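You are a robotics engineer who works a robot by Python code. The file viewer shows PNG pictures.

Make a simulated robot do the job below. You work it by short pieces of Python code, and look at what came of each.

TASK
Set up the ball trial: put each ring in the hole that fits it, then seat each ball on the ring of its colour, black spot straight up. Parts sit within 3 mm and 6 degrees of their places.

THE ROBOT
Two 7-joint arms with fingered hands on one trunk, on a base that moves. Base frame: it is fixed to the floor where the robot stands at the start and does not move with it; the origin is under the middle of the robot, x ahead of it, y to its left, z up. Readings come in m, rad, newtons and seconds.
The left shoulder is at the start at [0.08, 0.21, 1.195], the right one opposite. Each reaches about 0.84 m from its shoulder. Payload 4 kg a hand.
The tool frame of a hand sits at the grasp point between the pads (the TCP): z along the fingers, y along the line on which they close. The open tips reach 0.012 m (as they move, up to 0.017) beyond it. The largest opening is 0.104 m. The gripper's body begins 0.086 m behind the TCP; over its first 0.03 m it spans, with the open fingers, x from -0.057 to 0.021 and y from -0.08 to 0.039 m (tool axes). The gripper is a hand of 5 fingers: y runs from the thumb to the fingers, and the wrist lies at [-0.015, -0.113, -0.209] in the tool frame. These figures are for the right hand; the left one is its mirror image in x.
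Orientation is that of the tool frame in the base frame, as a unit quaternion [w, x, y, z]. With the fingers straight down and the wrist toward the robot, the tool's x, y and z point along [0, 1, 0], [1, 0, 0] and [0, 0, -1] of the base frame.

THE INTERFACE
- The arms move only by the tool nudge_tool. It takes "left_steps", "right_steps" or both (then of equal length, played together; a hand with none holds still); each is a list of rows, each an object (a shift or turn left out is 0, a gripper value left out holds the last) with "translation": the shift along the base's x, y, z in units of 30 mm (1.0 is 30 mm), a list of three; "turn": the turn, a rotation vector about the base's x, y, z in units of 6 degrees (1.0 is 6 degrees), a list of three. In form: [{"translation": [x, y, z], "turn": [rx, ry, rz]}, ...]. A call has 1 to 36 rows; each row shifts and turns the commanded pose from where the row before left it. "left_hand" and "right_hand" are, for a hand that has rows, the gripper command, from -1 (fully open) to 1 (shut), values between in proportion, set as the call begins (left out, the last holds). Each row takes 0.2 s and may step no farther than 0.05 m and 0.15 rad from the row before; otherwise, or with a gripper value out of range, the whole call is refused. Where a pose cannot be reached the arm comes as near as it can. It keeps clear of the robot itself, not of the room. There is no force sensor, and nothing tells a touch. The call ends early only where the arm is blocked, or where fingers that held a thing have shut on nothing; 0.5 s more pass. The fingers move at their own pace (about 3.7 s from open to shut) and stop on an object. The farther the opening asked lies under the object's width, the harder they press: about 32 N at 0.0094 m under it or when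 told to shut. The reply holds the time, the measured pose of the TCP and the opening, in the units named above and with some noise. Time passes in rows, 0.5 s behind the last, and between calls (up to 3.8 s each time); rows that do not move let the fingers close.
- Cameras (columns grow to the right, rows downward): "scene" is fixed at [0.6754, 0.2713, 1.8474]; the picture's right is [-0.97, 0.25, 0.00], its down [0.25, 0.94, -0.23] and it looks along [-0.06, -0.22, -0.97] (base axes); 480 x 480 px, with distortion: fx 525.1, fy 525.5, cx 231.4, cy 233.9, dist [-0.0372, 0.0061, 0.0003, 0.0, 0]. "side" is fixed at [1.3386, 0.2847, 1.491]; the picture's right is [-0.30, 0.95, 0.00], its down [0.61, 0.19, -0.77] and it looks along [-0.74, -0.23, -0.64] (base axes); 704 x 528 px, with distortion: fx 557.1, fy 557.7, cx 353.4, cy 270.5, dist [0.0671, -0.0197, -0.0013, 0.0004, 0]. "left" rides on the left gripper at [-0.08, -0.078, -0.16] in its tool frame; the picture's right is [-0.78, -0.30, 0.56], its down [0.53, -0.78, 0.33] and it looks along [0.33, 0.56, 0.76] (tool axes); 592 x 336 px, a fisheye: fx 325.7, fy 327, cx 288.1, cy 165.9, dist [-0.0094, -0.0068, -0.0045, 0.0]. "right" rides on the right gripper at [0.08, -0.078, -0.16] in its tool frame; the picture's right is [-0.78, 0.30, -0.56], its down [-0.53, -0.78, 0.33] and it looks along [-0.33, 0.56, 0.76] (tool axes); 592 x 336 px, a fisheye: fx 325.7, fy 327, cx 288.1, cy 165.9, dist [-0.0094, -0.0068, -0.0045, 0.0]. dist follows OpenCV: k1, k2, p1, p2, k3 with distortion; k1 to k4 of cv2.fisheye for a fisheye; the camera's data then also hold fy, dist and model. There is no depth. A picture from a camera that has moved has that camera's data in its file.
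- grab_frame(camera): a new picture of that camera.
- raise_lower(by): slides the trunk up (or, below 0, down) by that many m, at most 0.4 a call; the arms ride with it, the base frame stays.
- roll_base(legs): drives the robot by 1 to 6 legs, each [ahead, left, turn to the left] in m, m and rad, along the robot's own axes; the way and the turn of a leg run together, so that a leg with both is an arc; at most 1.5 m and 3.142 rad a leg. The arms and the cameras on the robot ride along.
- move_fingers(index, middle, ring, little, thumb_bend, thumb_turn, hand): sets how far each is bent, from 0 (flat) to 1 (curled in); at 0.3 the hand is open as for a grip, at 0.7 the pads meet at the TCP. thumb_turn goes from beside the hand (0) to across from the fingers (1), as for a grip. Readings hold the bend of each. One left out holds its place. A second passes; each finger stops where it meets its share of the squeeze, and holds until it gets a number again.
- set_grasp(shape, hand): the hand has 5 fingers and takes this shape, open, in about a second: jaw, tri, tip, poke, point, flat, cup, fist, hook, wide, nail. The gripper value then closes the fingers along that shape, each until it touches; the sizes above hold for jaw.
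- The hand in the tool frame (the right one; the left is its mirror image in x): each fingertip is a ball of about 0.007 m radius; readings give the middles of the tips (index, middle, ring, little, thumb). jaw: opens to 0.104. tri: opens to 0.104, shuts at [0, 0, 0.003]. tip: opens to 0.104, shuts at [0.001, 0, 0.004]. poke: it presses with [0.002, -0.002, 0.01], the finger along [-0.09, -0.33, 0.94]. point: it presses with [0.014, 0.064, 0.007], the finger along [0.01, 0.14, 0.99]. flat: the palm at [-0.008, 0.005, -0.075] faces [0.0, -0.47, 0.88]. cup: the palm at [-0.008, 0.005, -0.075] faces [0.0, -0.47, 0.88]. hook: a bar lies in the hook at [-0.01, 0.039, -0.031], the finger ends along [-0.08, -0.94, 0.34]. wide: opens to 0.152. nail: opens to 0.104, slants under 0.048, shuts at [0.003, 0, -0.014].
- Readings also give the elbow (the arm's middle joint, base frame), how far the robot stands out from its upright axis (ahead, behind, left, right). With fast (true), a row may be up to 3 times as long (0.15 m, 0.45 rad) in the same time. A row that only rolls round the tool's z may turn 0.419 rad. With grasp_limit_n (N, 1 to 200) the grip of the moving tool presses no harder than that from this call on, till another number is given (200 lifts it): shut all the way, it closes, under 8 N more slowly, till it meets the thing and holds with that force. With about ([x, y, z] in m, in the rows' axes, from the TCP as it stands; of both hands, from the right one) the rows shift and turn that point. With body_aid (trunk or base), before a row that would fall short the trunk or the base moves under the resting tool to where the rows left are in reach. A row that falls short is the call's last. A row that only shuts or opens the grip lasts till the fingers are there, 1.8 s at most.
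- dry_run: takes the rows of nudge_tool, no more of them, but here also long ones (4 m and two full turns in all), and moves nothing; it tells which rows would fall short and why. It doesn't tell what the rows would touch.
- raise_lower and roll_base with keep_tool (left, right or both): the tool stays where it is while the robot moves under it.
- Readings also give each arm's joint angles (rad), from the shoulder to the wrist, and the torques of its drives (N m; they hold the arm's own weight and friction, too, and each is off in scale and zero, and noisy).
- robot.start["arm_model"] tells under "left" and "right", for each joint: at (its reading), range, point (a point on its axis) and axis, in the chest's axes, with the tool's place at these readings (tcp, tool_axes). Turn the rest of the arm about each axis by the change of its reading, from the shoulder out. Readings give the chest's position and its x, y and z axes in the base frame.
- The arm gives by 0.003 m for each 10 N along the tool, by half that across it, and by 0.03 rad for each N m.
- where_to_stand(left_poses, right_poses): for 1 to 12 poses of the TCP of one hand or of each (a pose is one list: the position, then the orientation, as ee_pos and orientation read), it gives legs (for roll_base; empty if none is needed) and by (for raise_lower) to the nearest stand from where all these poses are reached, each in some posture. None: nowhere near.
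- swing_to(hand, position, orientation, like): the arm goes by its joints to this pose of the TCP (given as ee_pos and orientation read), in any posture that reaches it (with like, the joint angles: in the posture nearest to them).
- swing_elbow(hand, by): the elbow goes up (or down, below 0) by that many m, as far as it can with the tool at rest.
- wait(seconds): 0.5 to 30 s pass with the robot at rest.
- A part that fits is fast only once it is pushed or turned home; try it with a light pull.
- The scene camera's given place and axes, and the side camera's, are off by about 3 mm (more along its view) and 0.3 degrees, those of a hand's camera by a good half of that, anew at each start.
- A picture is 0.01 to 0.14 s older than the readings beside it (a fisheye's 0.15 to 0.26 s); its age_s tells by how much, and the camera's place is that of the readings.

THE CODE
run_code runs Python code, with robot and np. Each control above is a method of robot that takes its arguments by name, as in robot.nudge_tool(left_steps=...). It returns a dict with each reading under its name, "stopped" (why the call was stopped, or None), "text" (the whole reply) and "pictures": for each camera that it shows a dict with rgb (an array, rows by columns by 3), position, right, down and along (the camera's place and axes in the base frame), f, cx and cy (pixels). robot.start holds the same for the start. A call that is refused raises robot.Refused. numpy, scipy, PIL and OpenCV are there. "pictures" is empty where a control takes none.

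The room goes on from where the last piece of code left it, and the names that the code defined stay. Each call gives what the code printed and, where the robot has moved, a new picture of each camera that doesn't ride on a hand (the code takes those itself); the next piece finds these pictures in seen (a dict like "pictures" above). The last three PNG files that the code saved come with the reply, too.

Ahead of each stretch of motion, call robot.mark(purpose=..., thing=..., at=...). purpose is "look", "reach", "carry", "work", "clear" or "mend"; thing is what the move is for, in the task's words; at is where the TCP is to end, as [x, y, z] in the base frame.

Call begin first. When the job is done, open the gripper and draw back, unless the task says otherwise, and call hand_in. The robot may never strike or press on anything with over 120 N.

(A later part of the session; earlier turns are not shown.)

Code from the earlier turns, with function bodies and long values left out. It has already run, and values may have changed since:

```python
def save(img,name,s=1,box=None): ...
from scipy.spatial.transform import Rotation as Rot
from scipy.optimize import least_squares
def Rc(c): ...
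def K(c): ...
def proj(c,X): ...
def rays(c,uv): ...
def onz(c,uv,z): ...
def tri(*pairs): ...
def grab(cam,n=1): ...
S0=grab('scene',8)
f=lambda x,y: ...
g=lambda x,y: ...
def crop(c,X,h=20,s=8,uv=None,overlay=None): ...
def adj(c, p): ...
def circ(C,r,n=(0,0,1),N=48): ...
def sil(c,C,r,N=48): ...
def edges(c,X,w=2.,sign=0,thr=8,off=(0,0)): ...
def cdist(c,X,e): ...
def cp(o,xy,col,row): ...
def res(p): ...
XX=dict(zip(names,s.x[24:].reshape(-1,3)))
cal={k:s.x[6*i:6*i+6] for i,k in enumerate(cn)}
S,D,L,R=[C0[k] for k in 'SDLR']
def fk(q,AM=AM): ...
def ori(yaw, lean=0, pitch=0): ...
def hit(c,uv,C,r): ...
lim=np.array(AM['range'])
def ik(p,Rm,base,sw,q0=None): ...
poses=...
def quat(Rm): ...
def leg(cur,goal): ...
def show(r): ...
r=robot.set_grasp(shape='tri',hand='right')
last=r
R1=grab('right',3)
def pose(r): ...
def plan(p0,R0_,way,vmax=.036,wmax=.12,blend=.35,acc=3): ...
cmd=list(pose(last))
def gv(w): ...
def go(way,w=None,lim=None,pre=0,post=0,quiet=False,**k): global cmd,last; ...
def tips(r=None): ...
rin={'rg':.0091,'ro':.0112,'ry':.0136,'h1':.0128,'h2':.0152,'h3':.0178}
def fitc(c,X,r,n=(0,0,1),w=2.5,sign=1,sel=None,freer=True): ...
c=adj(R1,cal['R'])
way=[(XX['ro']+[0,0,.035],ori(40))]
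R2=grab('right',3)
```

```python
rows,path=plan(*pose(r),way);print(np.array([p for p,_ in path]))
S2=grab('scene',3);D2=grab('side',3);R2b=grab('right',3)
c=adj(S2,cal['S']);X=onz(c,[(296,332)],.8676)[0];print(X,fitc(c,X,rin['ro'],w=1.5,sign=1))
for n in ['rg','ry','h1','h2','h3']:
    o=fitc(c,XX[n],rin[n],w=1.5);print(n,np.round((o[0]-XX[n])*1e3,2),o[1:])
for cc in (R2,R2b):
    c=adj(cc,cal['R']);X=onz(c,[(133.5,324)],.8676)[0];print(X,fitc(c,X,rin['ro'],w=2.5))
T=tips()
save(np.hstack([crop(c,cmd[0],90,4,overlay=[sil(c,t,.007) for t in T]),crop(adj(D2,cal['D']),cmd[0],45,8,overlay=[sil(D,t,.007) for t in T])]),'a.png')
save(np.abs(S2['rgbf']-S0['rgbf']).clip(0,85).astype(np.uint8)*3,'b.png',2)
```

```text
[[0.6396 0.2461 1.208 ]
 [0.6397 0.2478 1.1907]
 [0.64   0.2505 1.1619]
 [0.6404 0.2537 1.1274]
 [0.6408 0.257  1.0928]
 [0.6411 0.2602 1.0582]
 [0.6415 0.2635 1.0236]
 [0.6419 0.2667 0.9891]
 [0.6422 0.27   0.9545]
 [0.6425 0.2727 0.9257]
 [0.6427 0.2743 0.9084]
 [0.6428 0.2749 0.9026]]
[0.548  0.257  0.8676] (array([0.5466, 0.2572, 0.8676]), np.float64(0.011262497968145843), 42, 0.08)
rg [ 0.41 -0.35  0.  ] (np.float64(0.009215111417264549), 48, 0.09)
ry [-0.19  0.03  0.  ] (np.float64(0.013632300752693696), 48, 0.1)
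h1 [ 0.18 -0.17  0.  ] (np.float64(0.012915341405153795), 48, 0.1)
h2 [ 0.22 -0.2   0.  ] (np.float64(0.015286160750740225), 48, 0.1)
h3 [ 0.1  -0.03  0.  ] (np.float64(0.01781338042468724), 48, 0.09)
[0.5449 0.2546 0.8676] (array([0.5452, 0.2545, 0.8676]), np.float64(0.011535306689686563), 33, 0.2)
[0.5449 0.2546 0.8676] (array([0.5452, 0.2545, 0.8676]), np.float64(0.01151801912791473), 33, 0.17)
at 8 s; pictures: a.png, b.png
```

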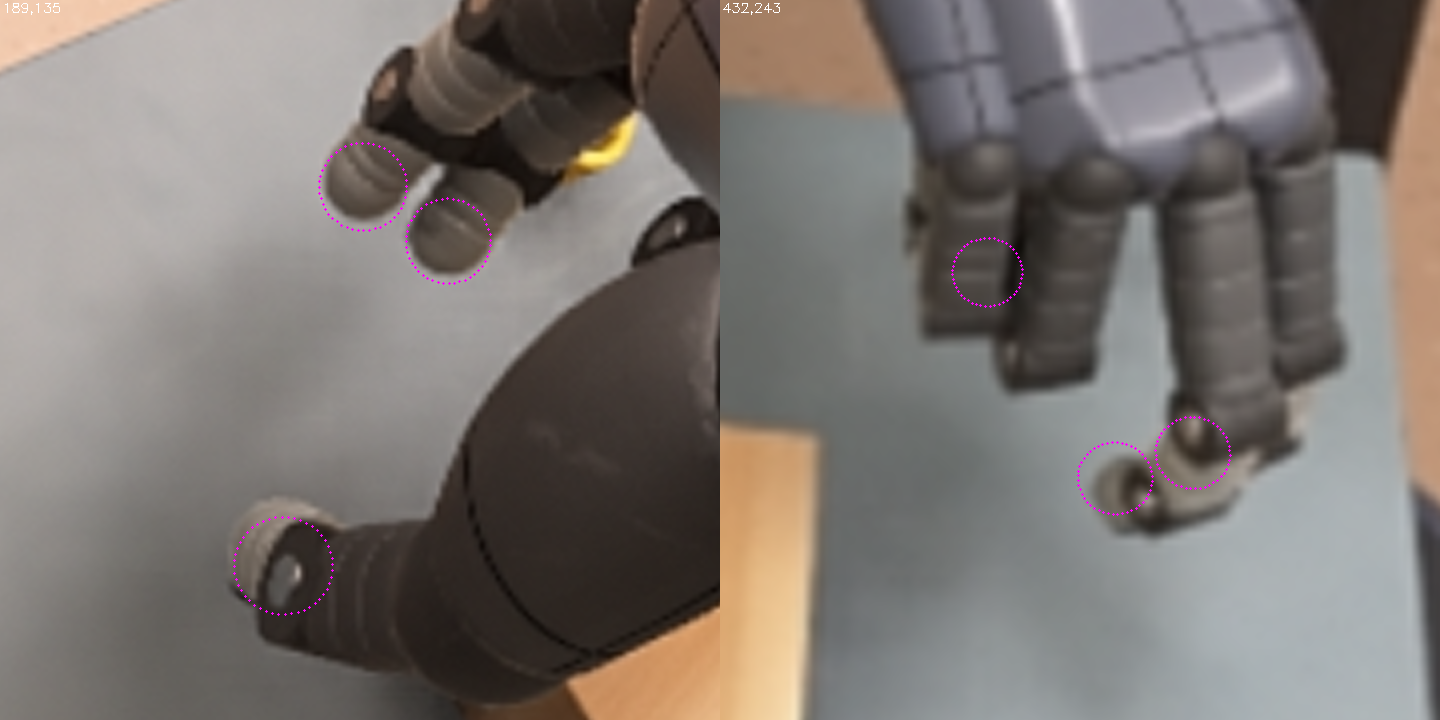

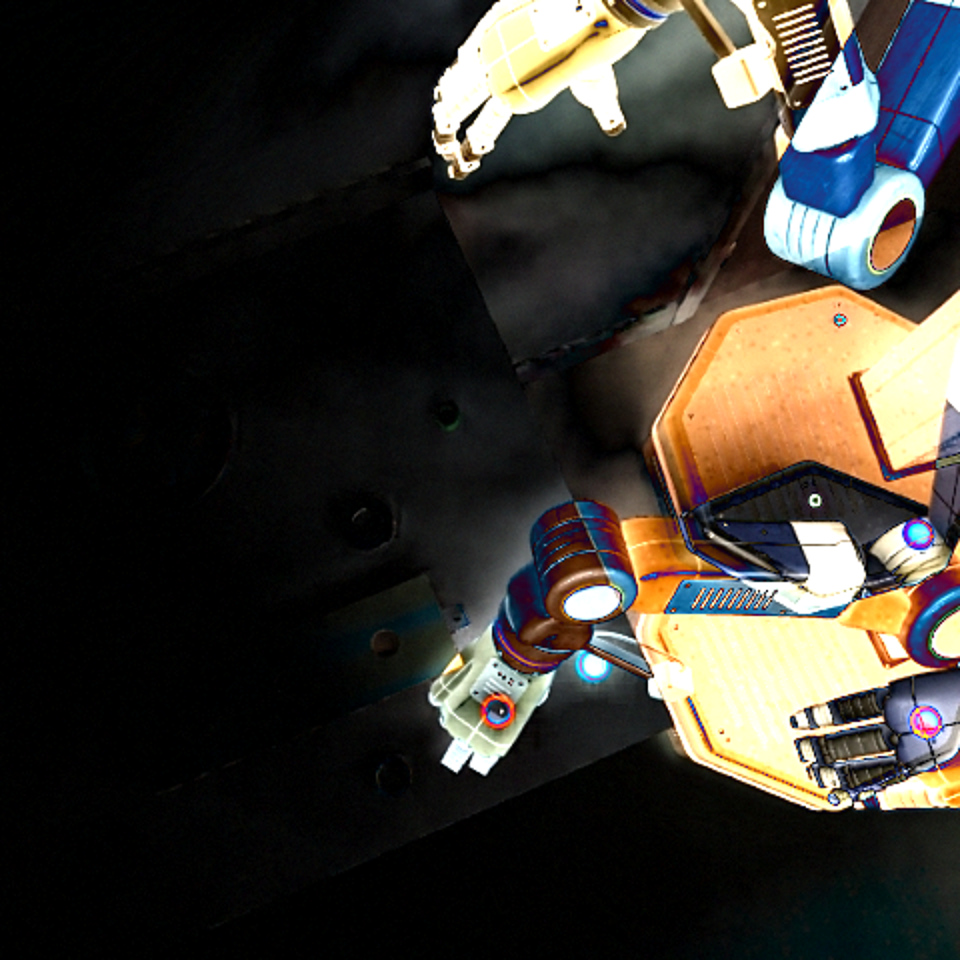

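```python
XX['ro2']=np.array([.5466,.2572,.8676]);rin['ro2']=.0112
robot.mark(purpose='reach',thing='orange ring',at=[.545,.255,.867])
way=[([.545,.255,.897],ori(40))]
print(robot.dry_run(right_steps=plan(*cmd,way)[0])['text'])
go(way,vmax=.025)
R3=grab('right',3);D3=grab('side',3);S3=grab('scene',3)
c=adj(R3,cal['R']);o=fitc(c,[.545,.255,.8676],.0112,w=4);print(o)
T=tips()
save(np.hstack([crop(c,cmd[0],90,4,overlay=[sil(c,t,.007) for t in T]+[circ(o[0],o[1])]),crop(adj(D3,cal['D']),cmd[0],45,8,overlay=[sil(D,t,.007) for t in T])]),'a.png')
save(R3['rgb'],'b.png',2)
```

```text
every row is in reach
right fingertips at the last pose, as now bent (base frame): [[0.563, 0.28, 0.893], [0.575, 0.267, 0.893], [0.557, 0.23, 0.953], [0.562, 0.221, 0.958], [0.521, 0.234, 0.894]]
rows 7 err mm [ 0.8 -0.6  0.5] deg [-0.2  -0.16  0.1 ]
stopped None t 10.0
  right_ee_pos [0.5458, 0.2544, 0.8975]
  right_orientation [0.002, 0.422, 0.907, -0.001]
  right_gripper_width 0.0465
  right_bend [0.52, 0.52, 0.95, 0.96, 0.52, 1.0]
  right_fingertips [[0.0089, 0.0295, 0.0045], [-0.009, 0.0299, 0.0047], [-0.0252, -0.0069, -0.0565], [-0.0358, -0.0099, -0.0606], [-0.0001, -0.0321, 0.0035]]
  right_joint angles [-1.449, 0.504, 1.567, 1.972, -0.056, -1.482, -0.817]
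  right_joint torques [-0.61, 4.97, -2.3, 4.82, 0.64, 0.43, -0.06]
  right_elbow [0.1994, 0.2283, 0.9893]
  robot x, y, heading [0.1112, 0.2775, 0.142]
  chest position [0.1144, 0.2836, 1.2508]
(array([0.5456, 0.2552, 0.8676]), np.float64(0.01128257300481119), 48, 0.28)
at 10 s; pictures: scene, side, a.png, b.png
```

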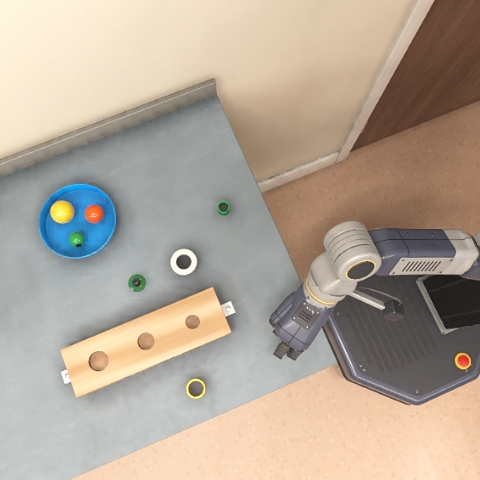

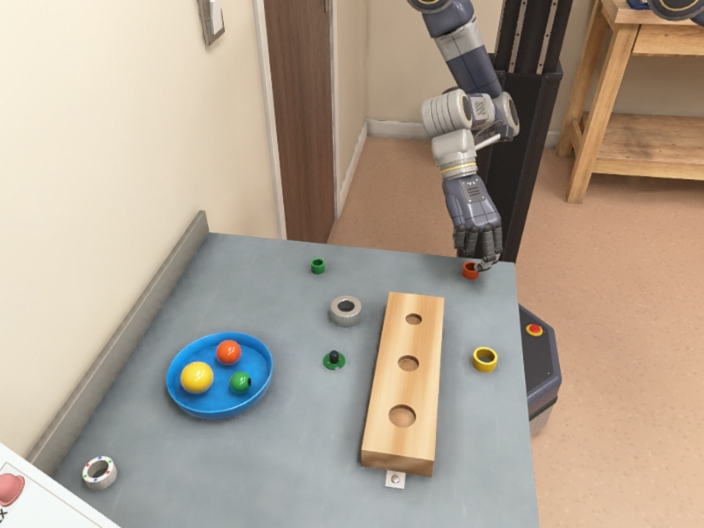

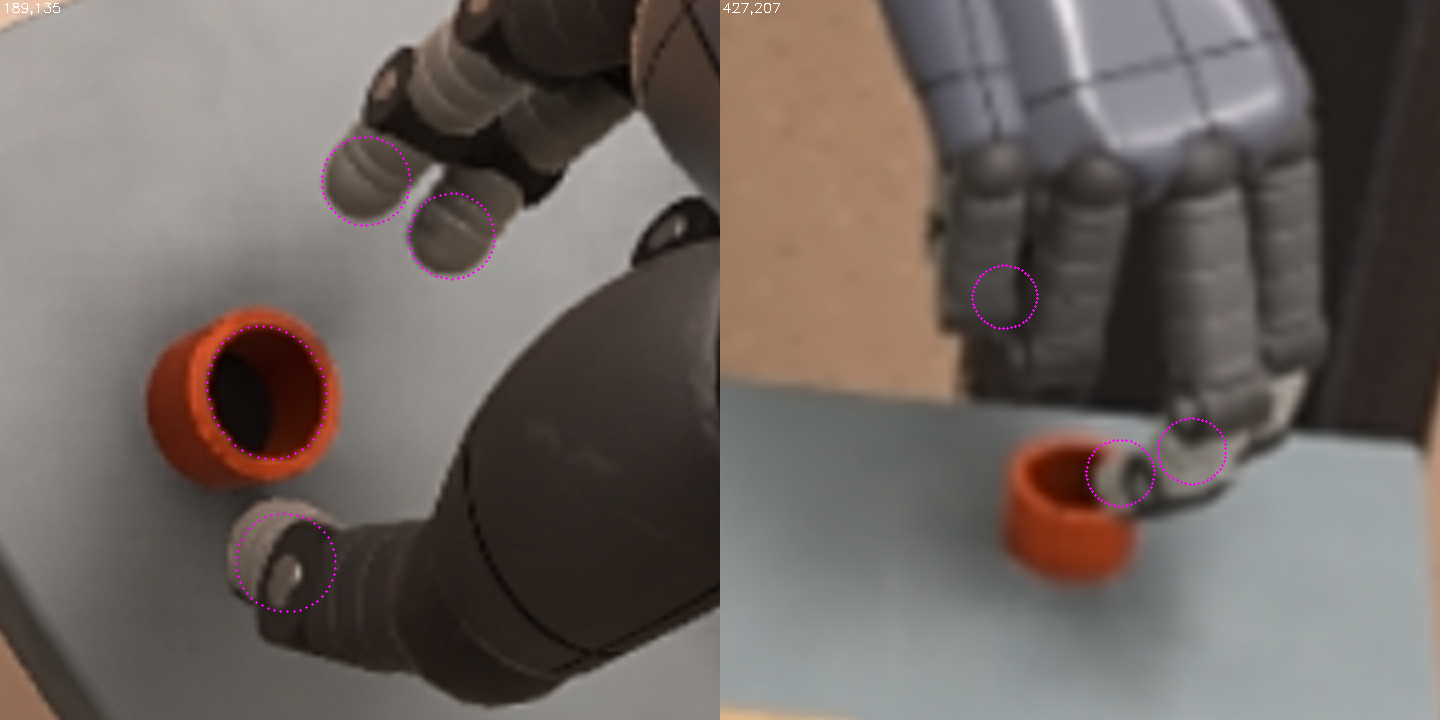

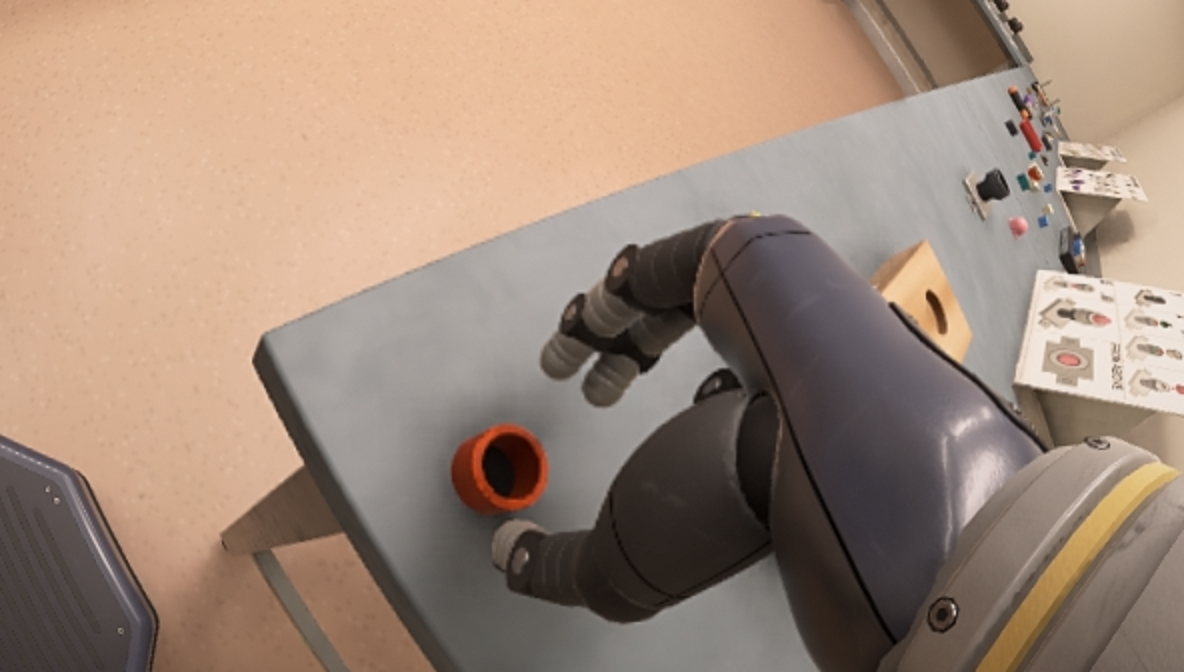

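```python
log=[]
def snap(n=2):
    o={'R':grab('right',n),'D':adj(grab('side',n),cal['D']),'S':adj(grab('scene',n),cal['S']),'r':last,'cmd':[cmd[0].copy(),cmd[1].copy()]};o['Rraw']=o['R'];o['R']=adj(o['R'],cal['R']);log.append(o);return o
def bright(c,gam=.6): d=dict(c);d['rgb']=(255*(c['rgbf']/255)**gam).astype(np.uint8);return d
def view(o,X=None,ov=None,name='a.png',hs=(60,30,24)):
    X=o['cmd'][0] if X is None else X
    save(np.hstack([crop(bright(o[k],.75),X,h,240//h,overlay=(ov(o[k]) if callable(ov) else ov)) for k,h in zip('RDS',hs)]),name)
go([([.5452,.2556,.8662],ori(40))],vmax=.015,acc=2,quiet=True)
o1=snap();view(o1)
print(fitc(o1['R'],[.5456,.2552,.8676],.0112))
go([],w=0,lim=10,post=1)
o2=snap();view(o2,name='b.png')
print(fitc(o2['R'],[.5456,.2552,.8676],.0112))
```

```text
rows 5 err mm [ 1.9 -1.7 -0.6] deg [-0.2  -0.16  0.1 ]
(array([0.5457, 0.2542, 0.8676]), np.float64(0.011186841469407963), 48, 0.29)
rows 1 err mm [ 1.8 -1.6 -0.4] deg [-0.05 -0.1   0.1 ]
stopped None t 13.2
  right_ee_pos [0.547, 0.254, 0.8658]
  right_orientation [0.001, 0.422, 0.907, 0.0]
  right_gripper_width 0.0191
  right_bend [0.62, 0.63, 0.99, 1.0, 0.61, 1.0]
  right_fingertips [[0.0099, 0.0159, 0.0042], [-0.0082, 0.0159, 0.0031], [-0.0251, -0.0069, -0.0606], [-0.0362, -0.0081, -0.0669], [-0.0005, -0.0201, 0.0034]]
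  right_joint angles [-1.539, 0.471, 1.682, 1.909, -0.009, -1.381, -0.833]
  right_joint torques [-0.8, 4.16, -1.93, 5.37, 0.66, 0.44, -0.04]
  right_elbow [0.186, 0.2215, 0.9841]
  robot x, y, heading [0.1112, 0.2775, 0.142]
  chest position [0.1143, 0.2836, 1.2509]
(array([0.5457, 0.2547, 0.8676]), np.float64(0.011233998685750762), 46, 0.21)
at 13 s; pictures: scene, side, a.png, b.png
```

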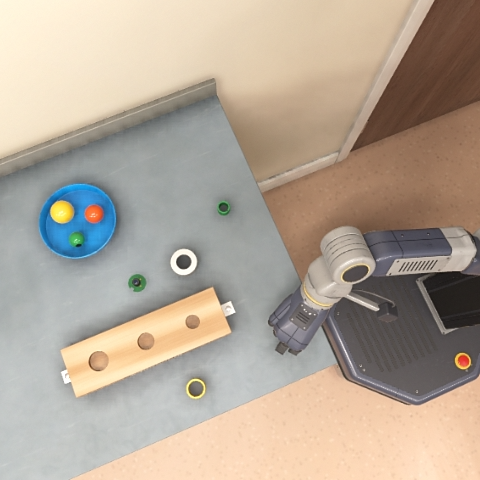

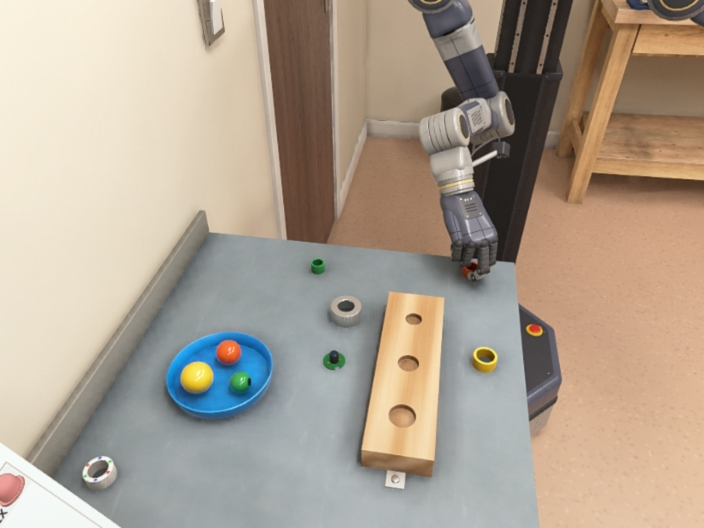

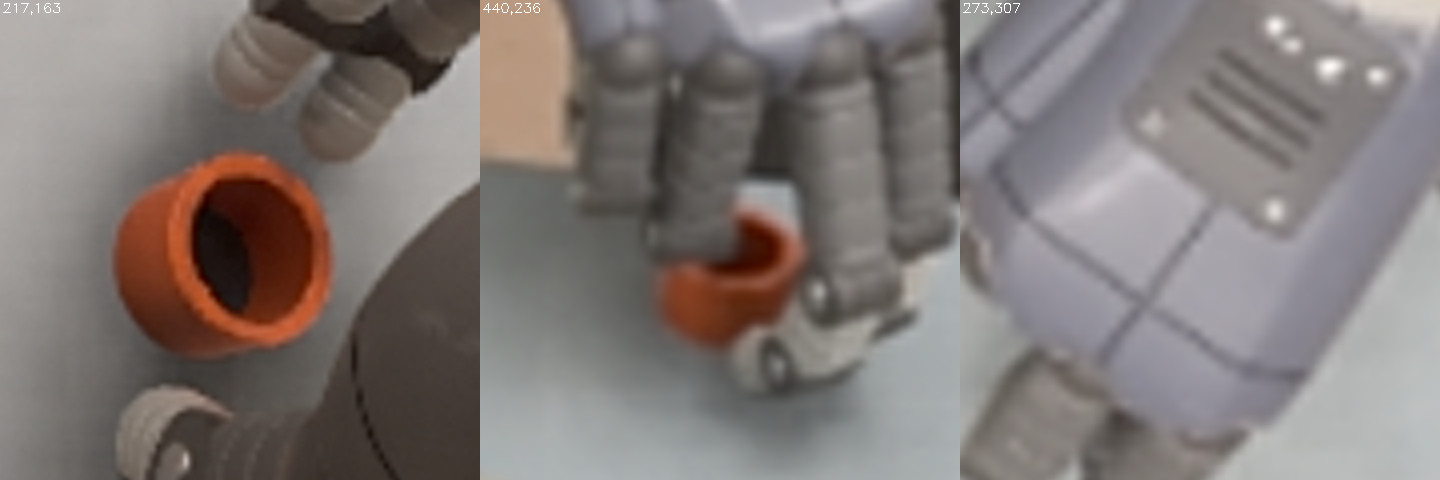

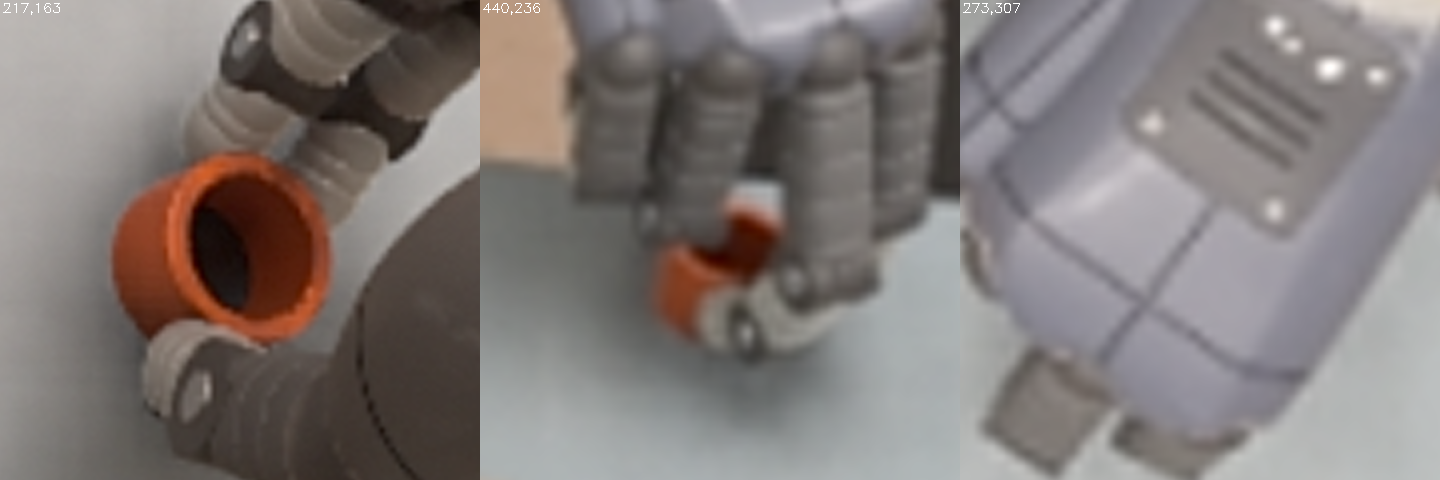

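```python
def sync():
    global cmd
    p,Rm=pose(last);cmd=[p,Rm]
def intool(o,X): p,Rm=pose(o['r']);return Rm.T@(np.array(X)-p)
# fixed mount of the hand camera in the tool frame
Ms=[(pose(o['r'])[1].T@(o['Rraw']['position']-pose(o['r'])[0]),Rc(o['Rraw'])@pose(o['r'])[1]) for o in log];print(Ms)
sync()
robot.mark(purpose='carry',thing='orange ring',at=[.813,.203,.897])
H=np.array([.8135,.2025,.9155])
way=[(cmd[0]+[0,0,.075],ori(40)),(H+[0,0,.025],ori(45)),(H,ori(45))]
print(robot.dry_run(right_steps=plan(*cmd,way)[0])['text'])
go(way,vmax=.03,blend=.6)
o3=snap();view(o3,H-[0,0,.012],ov=[circ(XX['h2']+[-.002,-.002,0],.0152)])
```

```text
[(array([ 0.0801, -0.0792, -0.1615]), array([[-0.7765,  0.2966, -0.5559],
       [-0.5352, -0.776 ,  0.3336],
       [-0.3324,  0.5565,  0.7614]])), (array([ 0.0805, -0.079 , -0.1615]), array([[-0.775 ,  0.2972, -0.5575],
       [-0.5361, -0.7763,  0.3315],
       [-0.3343,  0.5558,  0.7611]]))]
every row is in reach
right fingertips at the last pose, as now bent (base frame): [[0.818, 0.221, 0.911], [0.831, 0.208, 0.912], [0.826, 0.18, 0.977], [0.833, 0.172, 0.983], [0.799, 0.189, 0.913]]
rows 16 err mm [ 1.2  0.  -0.9] deg [-0.02  0.26 -0.18]
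stopped None t 16.8
  right_ee_pos [0.8147, 0.2025, 0.9146]
  right_orientation [-0.002, 0.384, 0.923, -0.001]
  right_gripper_width 0.0185
  right_bend [0.63, 0.64, 1.0, 1.0, 0.61, 1.0]
  right_fingertips [[0.0088, 0.0159, 0.0035], [-0.0089, 0.0153, 0.0039], [-0.0242, -0.0053, -0.0649], [-0.0364, -0.005, -0.0712], [-0.0004, -0.0209, 0.0037]]
  right_joint angles [-0.253, 1.1, 0.993, 0.798, -0.276, -1.283, -1.108]
  right_joint torques [-1.3, 14.01, -1.94, 4.47, 0.92, 0.39, -0.06]
  right_elbow [0.4577, 0.1995, 1.106]
  robot x, y, heading [0.1112, 0.2775, 0.142]
  chest position [0.1151, 0.2824, 1.25]
at 17 s; pictures: scene, side, a.png
```

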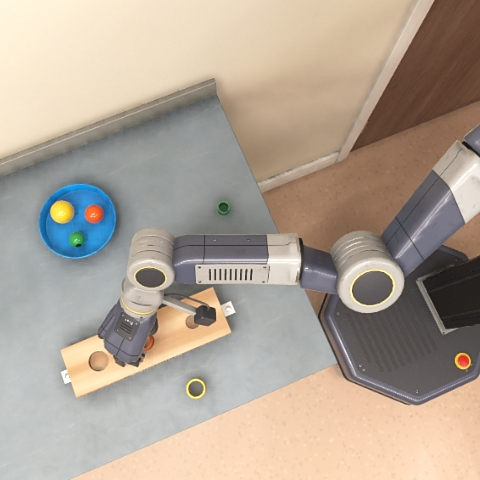

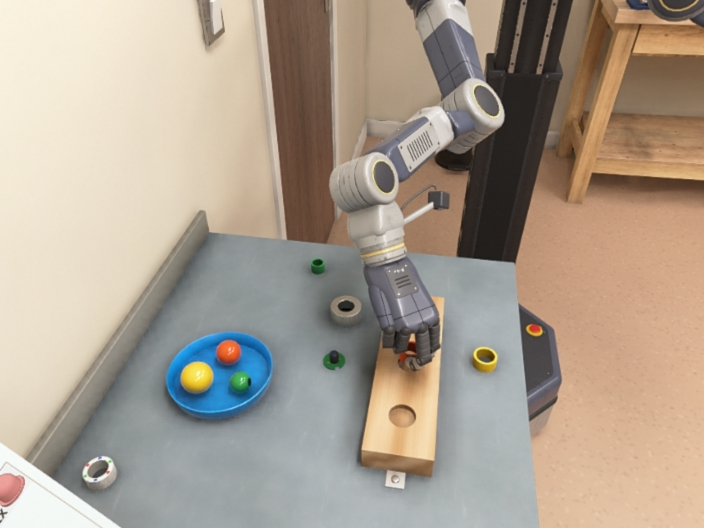

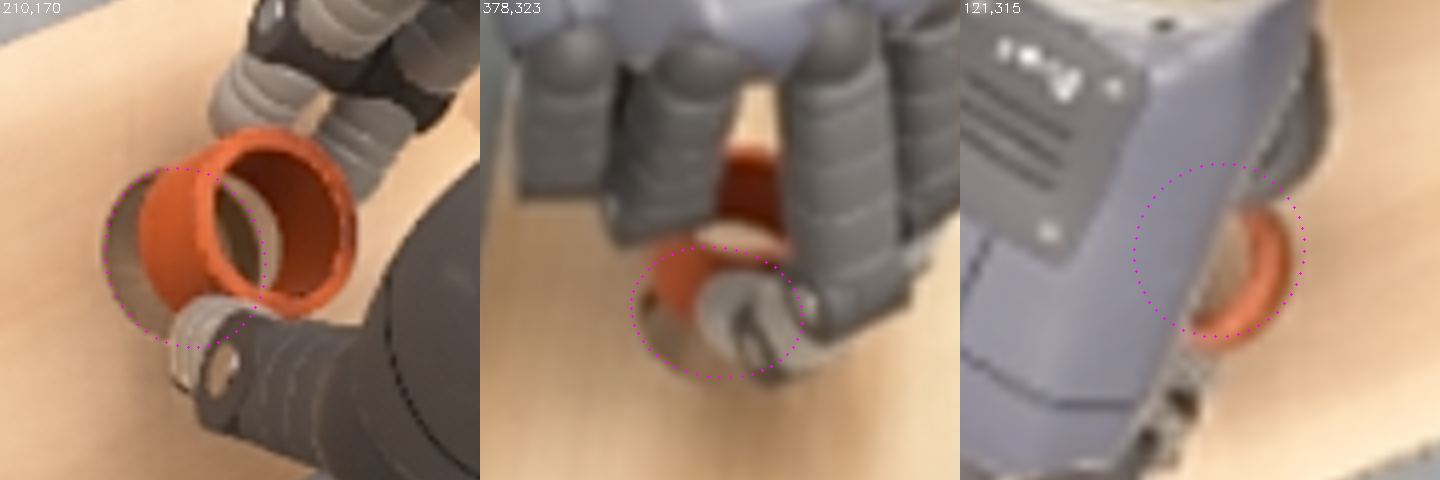

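```python
def occl(c,Q,T,rad=.0095):
    # points whose picture lies within a fingertip's picture
    v=Q-c['position'];v/=np.linalg.norm(v,axis=1,keepdims=True);m=np.zeros(len(Q),bool)
    for t in T:
        w=t-c['position'];m|=np.linalg.norm(w-np.outer(v@w,[1,1,1])*v,axis=1)<rad
    return m
def thru(c,Q,C,n):
    v=c['position']-Q;t=((C-Q)@n)/(v@n);return np.linalg.norm(Q+v*t[:,None]-C,axis=1)
def thumb(o):
    p,Rm=pose(o['r']);t=tips(o['r'])[2];return [t+Rm@[0,.002,0],t+Rm@[0,-.005,-.01],t+Rm@[0,-.008,-.02],t+Rm@[0,-.01,-.03]]
def fitring(o,C,ri,ro_,h,free=False,zs=.0004):
    c=o['R'];p=np.r_[C,0,0,ri,ro_,h];p0=p.copy()
    sg=np.r_[.01,.01,zs,[1e-4 if free else .1]*2,[.002 if free else 1e-6]*3]
    def cur(p,N):
        n=np.array([p[3],p[4],1]);n/=np.linalg.norm(n);B=p[:3]-n*p[7]
        return [circ(p[:3],p[5],n,N),circ(p[:3],p[6],n,N),circ(B,p[6],n,N),circ(B,p[5],n,N)],n,B
    for it in range(4):
        Qs,n,B=cur(p,72);d=c['position']-p[:3];d-=n*(d@n);d/=np.linalg.norm(d);E=[]
        for j,Q in enumerate(Qs):
            e,ok=edges(c,Q,[2,1.5,1.2,1.][it],thr=10);a=(Q-Q.mean(0))@d/np.linalg.norm(Q[0]-Q.mean(0))
            ok&=~occl(c,Q,thumb(o))
            if j==1: ok&=a<-.1
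            if j==2: ok&=a>.15
            if j==3: ok&=thru(c,Q,p[:3],n)<p[5]-.001
            E.append(e[ok])
        q=least_squares(lambda p:np.r_[np.concatenate([cdist(c,Q,e) for Q,e in zip(cur(p,144)[0],E) if len(e)]),.3*(p-p0)/sg*np.r_[1,1,1,1,1,1,1,1]],p,x_scale=np.r_[[.001]*3,.05,.05,[.001]*3],loss='soft_l1',f_scale=.4);p=q.x
    Qs,n,B=cur(p,40)
    return dict(top=p[:3],bot=B,tilt=np.degrees(p[3:5]),ri=p[5],ro=p[6],h=p[7],n=[len(e) for e in E],res=round(float(np.median(np.abs(q.fun))),2)),Qs
m,Qs=fitring(o1,[.5457,.2542,.8676],.0112,.0143,.018,free=True,zs=1e-5);print(m);dims={'ro':(m['ri'],m['ro'],m['h'])}
m2,_=fitring(o2,m['top'],*dims['ro'],zs=1e-5);print(m2);ht=intool(o2,m2['top']);print(ht)
def fithole(o,X,r,m):
    c=o['R'];n=(m['top']-m['bot']);n/=np.linalg.norm(n);X=np.array(X,float)
    def sel(dq):
        Q=dq+X;ds=np.array([thru(c,Q,m['bot']+u*(m['top']-m['bot']),n) for u in np.linspace(0,1,7)])
        return ((ds.min(0)>m['ro']+.0012)|(ds.max(0)<m['ri']-.0012))&~occl(c,Q,thumb(o)+list(tips(o['r'])))
    return fitc(c,X,r,w=2.5,sel=sel)
def held(o,ht,k,X,r,name='a.png'):
    p,Rm=pose(o['r']);m,Qs=fitring(o,p+Rm@ht,*dims[k],zs=1e-4);print(m,intool(o,m['top']))
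    hh=fithole(o,X,r,m);print('hole',hh,'hole-bottom mm',np.round((hh[0]-m['bot'])*1e3,2))
    save(crop(bright(o['R'],.75),m['bot'],50,10,overlay=Qs+[circ(hh[0],hh[1],N=90),circ(hh[0]-[0,0,.007],hh[1],N=30)]),name);return m,hh
m3,hh=held(o3,ht,'ro',XX['h2']+[-.0025,-.0015,0],.0152)
```

```text
{'top': array([0.5457, 0.2542, 0.8676]), 'bot': array([0.5457, 0.2542, 0.8498]), 'tilt': array([ 0.0003, -0.0002]), 'ri': np.float64(0.011167344935289), 'ro': np.float64(0.014412920068299145), 'h': np.float64(0.017846947746792227), 'n': [72, 33, 31, 17], 'res': 0.2}
{'top': array([0.5457, 0.2547, 0.8676]), 'bot': array([0.5456, 0.2545, 0.8498]), 'tilt': array([0.275 , 0.5455]), 'ri': np.float64(0.011167437149388296), 'ro': np.float64(0.0144129768656311), 'h': np.float64(0.017846966081102443), 'n': [61, 34, 23, 16], 'res': 0.2}
[ 0.0014 -0.0006 -0.0018]
{'top': array([0.8125, 0.2036, 0.9164]), 'bot': array([0.8126, 0.2035, 0.8986]), 'tilt': array([-0.2951,  0.4717]), 'ri': np.float64(0.01116733708853699), 'ro': np.float64(0.014412939352892425), 'h': np.float64(0.017846940303095846), 'n': [59, 33, 22, 23], 'res': 0.19} [ 0.0023 -0.0008 -0.0018]
hole (array([0.8125, 0.2032, 0.8865]), np.float64(0.014994701159408595), 29, 0.15) hole-bottom mm [ -0.14  -0.27 -12.07]
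at 17 s; pictures: a.png
```

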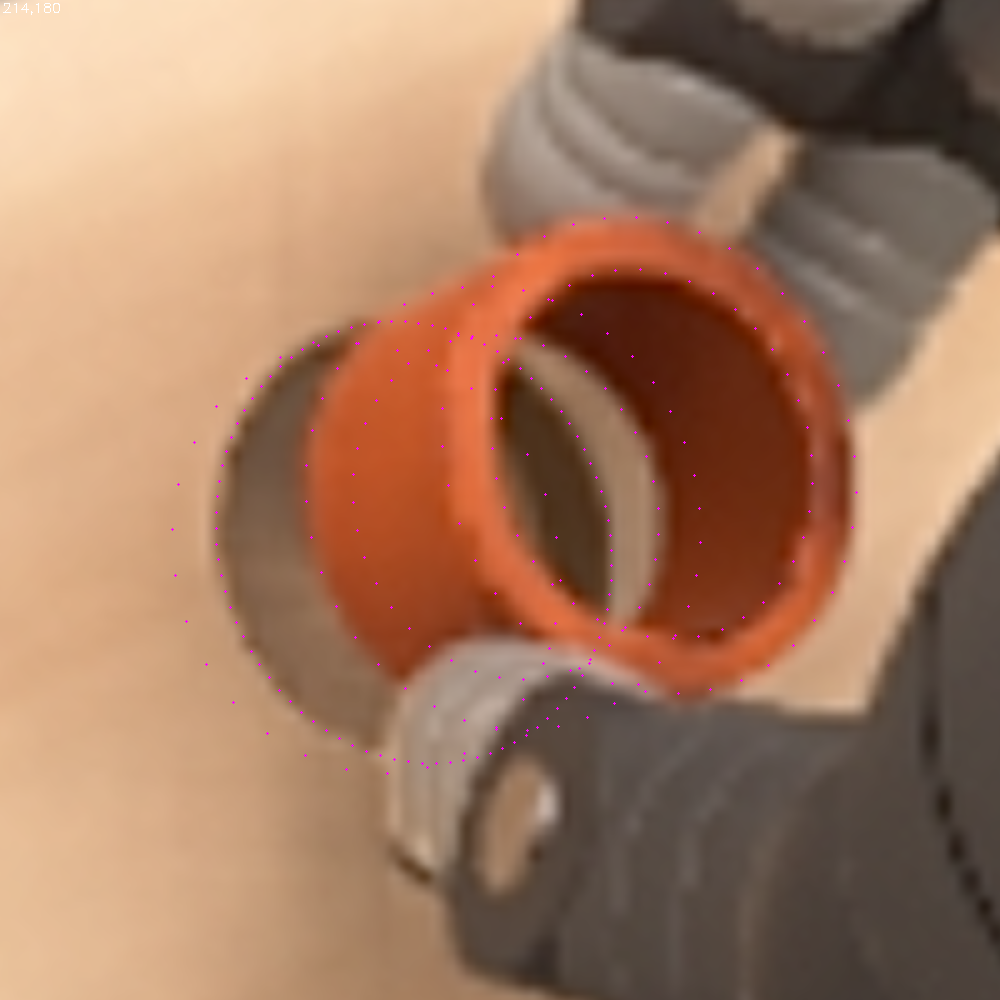

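```python
def incam(o,X): c=o['R'];return Rc(c)@(np.array(X)-c['position'])
def fromcam(o,x): c=o['R'];return Rc(c).T@x+c['position']
hc=incam(o2,m2['top']);print(fromcam(o3,hc))
def held(o,hc,k,X,r,name='a.png'):
    m,Qs=fitring(o,fromcam(o,hc),*dims[k],zs=1e-4);print({a:m[a] for a in ('top','bot','tilt','n','res')},'slip',np.round((m['top']-fromcam(o,hc))*1e3,2))
    hh=fithole(o,X,r,m);print('hole',hh,'hole-bottom mm',np.round((hh[0]-m['bot'])*1e3,2))
    save(crop(bright(o['R'],.75),m['bot'],50,8,overlay=Qs+[circ(hh[0],hh[1],N=60)]),name);return m,hh
sync()
go([(cmd[0]+[-.0001,-.0003,-.0098],cmd[1])],vmax=.008,acc=1)
o4=snap();m4,hh4=held(o4,hc,'ro',hh[0],.015)
```

```text
[0.8138 0.2039 0.9153]
rows 3 err mm [-1.1  0.7  2.2] deg [0. 0. 0.]
stopped None t 17.7
  right_ee_pos [0.8135, 0.2029, 0.907]
  right_orientation [-0.002, 0.384, 0.923, -0.001]
  right_gripper_width 0.019
  right_bend [0.62, 0.64, 1.0, 1.0, 0.61, 1.0]
  right_fingertips [[0.0088, 0.0159, 0.0035], [-0.0089, 0.0153, 0.0039], [-0.0242, -0.0053, -0.0649], [-0.0364, -0.005, -0.0712], [0.0017, -0.0211, 0.0024]]
  right_joint angles [-0.258, 1.094, 1.023, 0.787, -0.29, -1.262, -1.124]
  right_joint torques [-1.55, 14.11, -2.03, 4.3, 0.85, 0.36, -0.08]
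  right_elbow [0.456, 0.1995, 1.1047]
  robot x, y, heading [0.1112, 0.2775, 0.142]
  chest position [0.1152, 0.2823, 1.2504]
{'top': array([0.8112, 0.2045, 0.9069]), 'bot': array([0.8111, 0.2045, 0.8891]), 'tilt': array([0.2636, 0.2137]), 'n': [58, 33, 9, 19], 'res': 0.24} slip [-1.1  -0.13  0.59]
hole (array([0.8133, 0.2037, 0.8865]), np.float64(0.015000000010679845), 1, 0.0) hole-bottom mm [ 2.2  -0.79 -2.57]
at 18 s; pictures: scene, side, a.png
```

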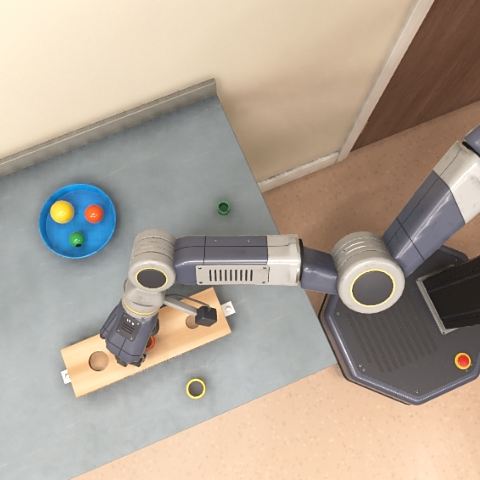

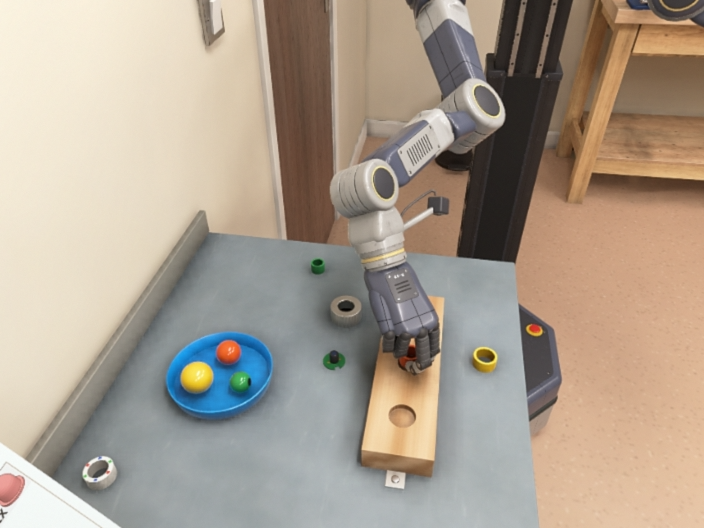

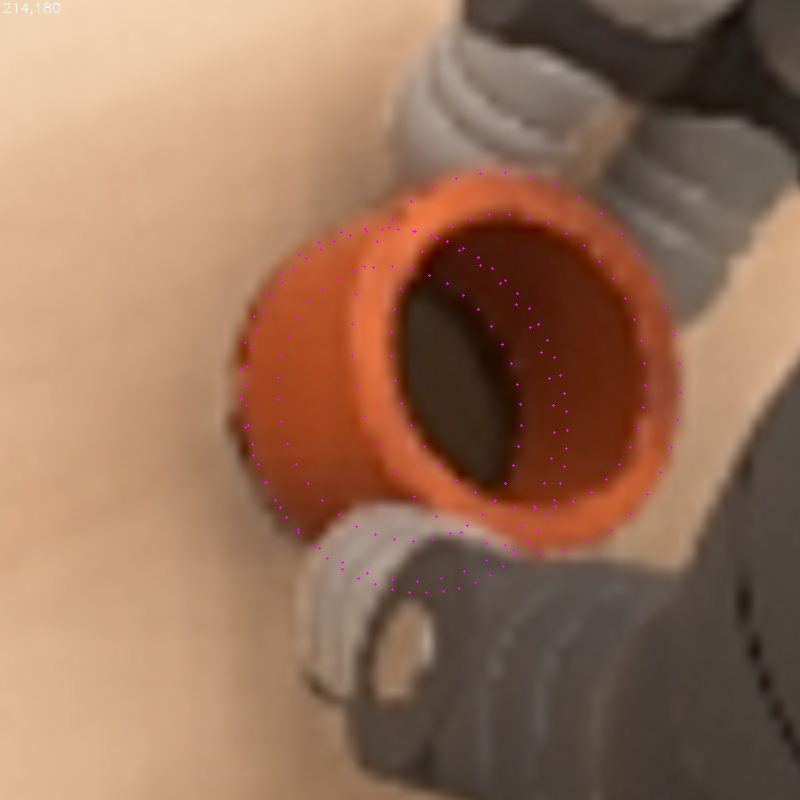

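```python
r=robot.grab_frame(camera='right');print(r.keys())
o5=snap()
for o in (o1,o2,o3,o4,o5): 
    p,Rm=pose(o['r']);print(o['Rraw']['position'],Rm.T@(o['Rraw']['position']-p),o['Rraw']['along'],o['Rraw']['age_s'])
for o in (o3,o4,o5): print(fitc(o['R'],XX['h1']+[-.002,-.002,0],.0127,w=3),fitc(o['R'],XX['ry']+[-.002,-.002,0],.0136,w=3),fromcam(o,hc))
save(np.vstack([o3['R']['rgb'],o5['R']['rgb']]),'a.png',2)
view(o5,[.813,.203,.895],name='b.png',hs=(40,20,16))
```

```text
dict_keys(['stopped', 'text', 'taken', 'pictures'])
[0.4345 0.2647 1.0268] [ 0.0801 -0.0792 -0.1615] [ 0.6419  0.1015 -0.76  ] 0.188
[0.4344 0.2648 1.0271] [ 0.0805 -0.079  -0.1615] [ 0.6419  0.1016 -0.76  ] 0.191
[0.7032 0.2052 1.0755] [ 0.081  -0.0777 -0.1604] [ 0.6264  0.1523 -0.7644] 0.196
[0.7016 0.2058 1.0665] [ 0.0814 -0.0779 -0.159 ] [ 0.6269  0.1529 -0.7639] 0.197
[0.7016 0.2058 1.0665] [ 0.0814 -0.0779 -0.159 ] [ 0.6269  0.1529 -0.7639] 0.197
(array([0.7245, 0.1908, 0.8865]), np.float64(0.012689032953404704), 48, 0.09) (array([0.7481, 0.3047, 0.8676]), np.float64(0.013403426924983286), 48, 0.11) [0.8138 0.2039 0.9153]
(array([0.7233, 0.1913, 0.8865]), np.float64(0.012766411229173241), 48, 0.1) (array([0.7469, 0.306 , 0.8676]), np.float64(0.01353893720034909), 48, 0.11) [0.8123 0.2047 0.9063]
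(array([0.7234, 0.1913, 0.8865]), np.float64(0.012765819066193809), 48, 0.1) (array([0.7469, 0.306 , 0.8676]), np.float64(0.013527529431149774), 48, 0.1) [0.8123 0.2047 0.9063]
at 18 s; pictures: a.png, b.png
```

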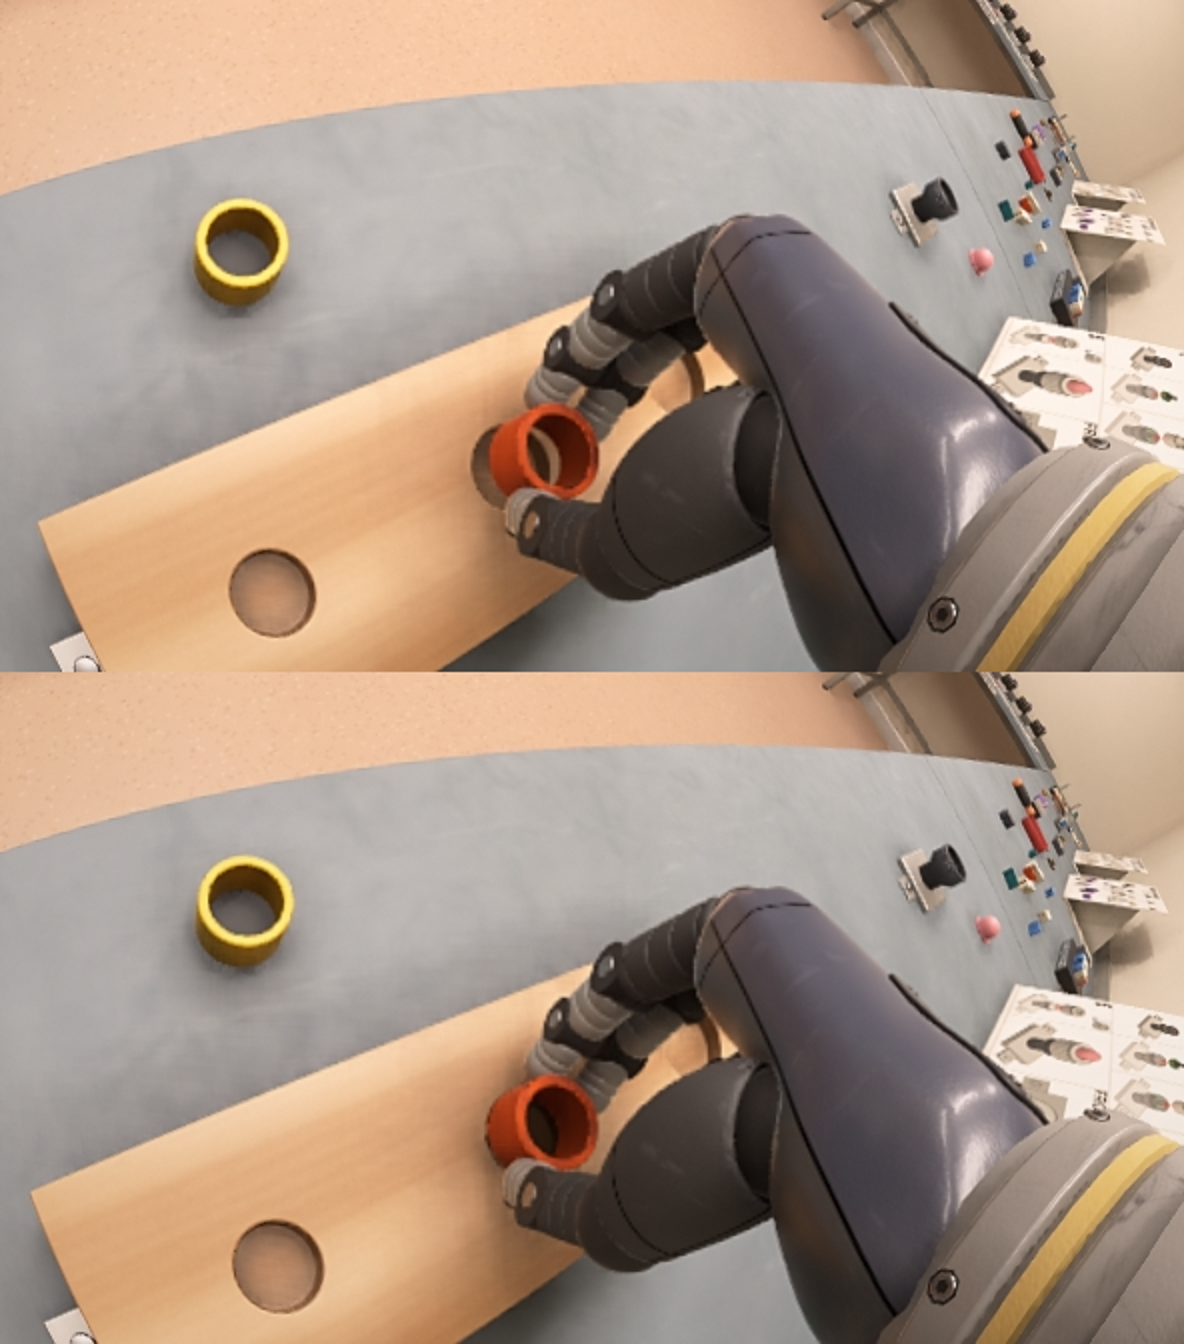

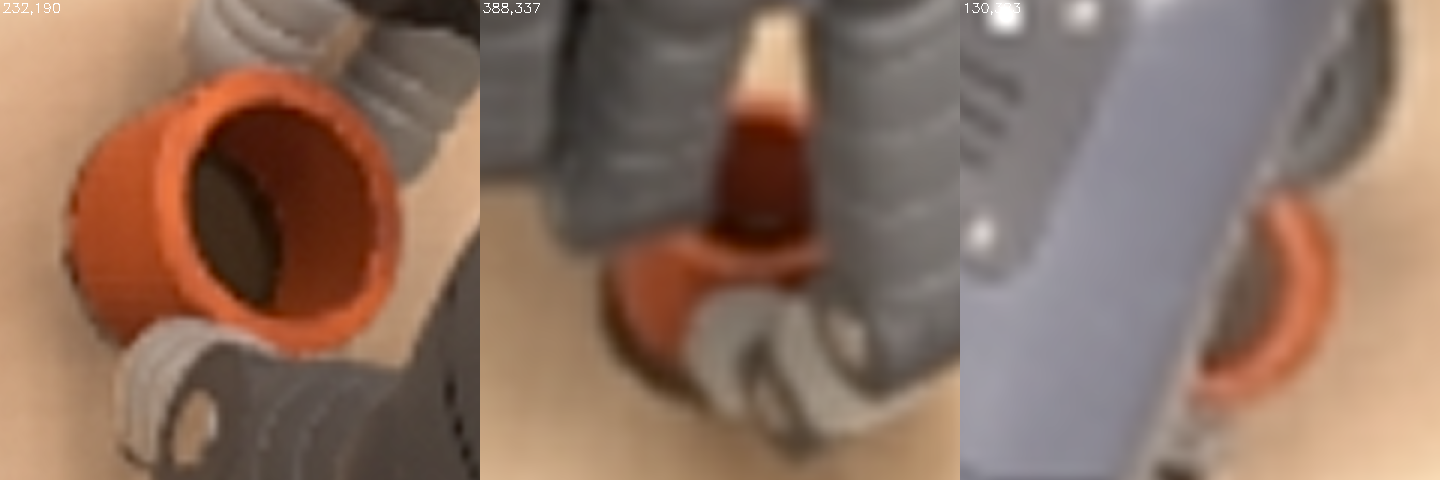

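```python
p=cmd[0].copy()
go([(p+[.0007,-.0007,-.001],cmd[1]),(p+[.0007,-.0007,-.007],cmd[1])],vmax=.002,acc=1,quiet=True)
o6=snap();m6,Qs=fitring(o6,fromcam(o6,hc),*dims['ro'],zs=1e-6);print(m6['tilt'],m6['top'],(incam(o6,m6['top'])-hc)*1e3,last['right_joint torques'],last['right_ee_pos'])
m5,Qs=fitring(o5,fromcam(o5,hc),*dims['ro'],zs=1e-6);print((incam(o5,m5['top'])-hc)*1e3)
print(fitc(o6['R'],XX['h1']+[-.002,-.002,0],.0127,w=3),fitc(o6['R'],XX['ry']+[-.002,-.002,0],.0136,w=3))
view(o6,[.813,.203,.892],name='b.png',hs=(40,20,16))
```

```text
rows 5 err mm [-0.9  0.2  5. ] deg [-0.18 -0.42 -0.11]
[ 0.9179 -0.5566] [0.8147 0.2018 0.9035] [ 0.0875  0.3133 -0.0774] [-1.2, 11.68, -1.59, 2.67, 0.22, 0.1, -0.02] [0.8144, 0.2017, 0.9028]
[-0.4868  0.2675 -0.4779]
(array([0.7256, 0.1892, 0.8865]), np.float64(0.012827050258746534), 48, 0.11) (array([0.7493, 0.3043, 0.8676]), np.float64(0.013554936831267546), 48, 0.11)
at 19 s; pictures: scene, side, b.png
```

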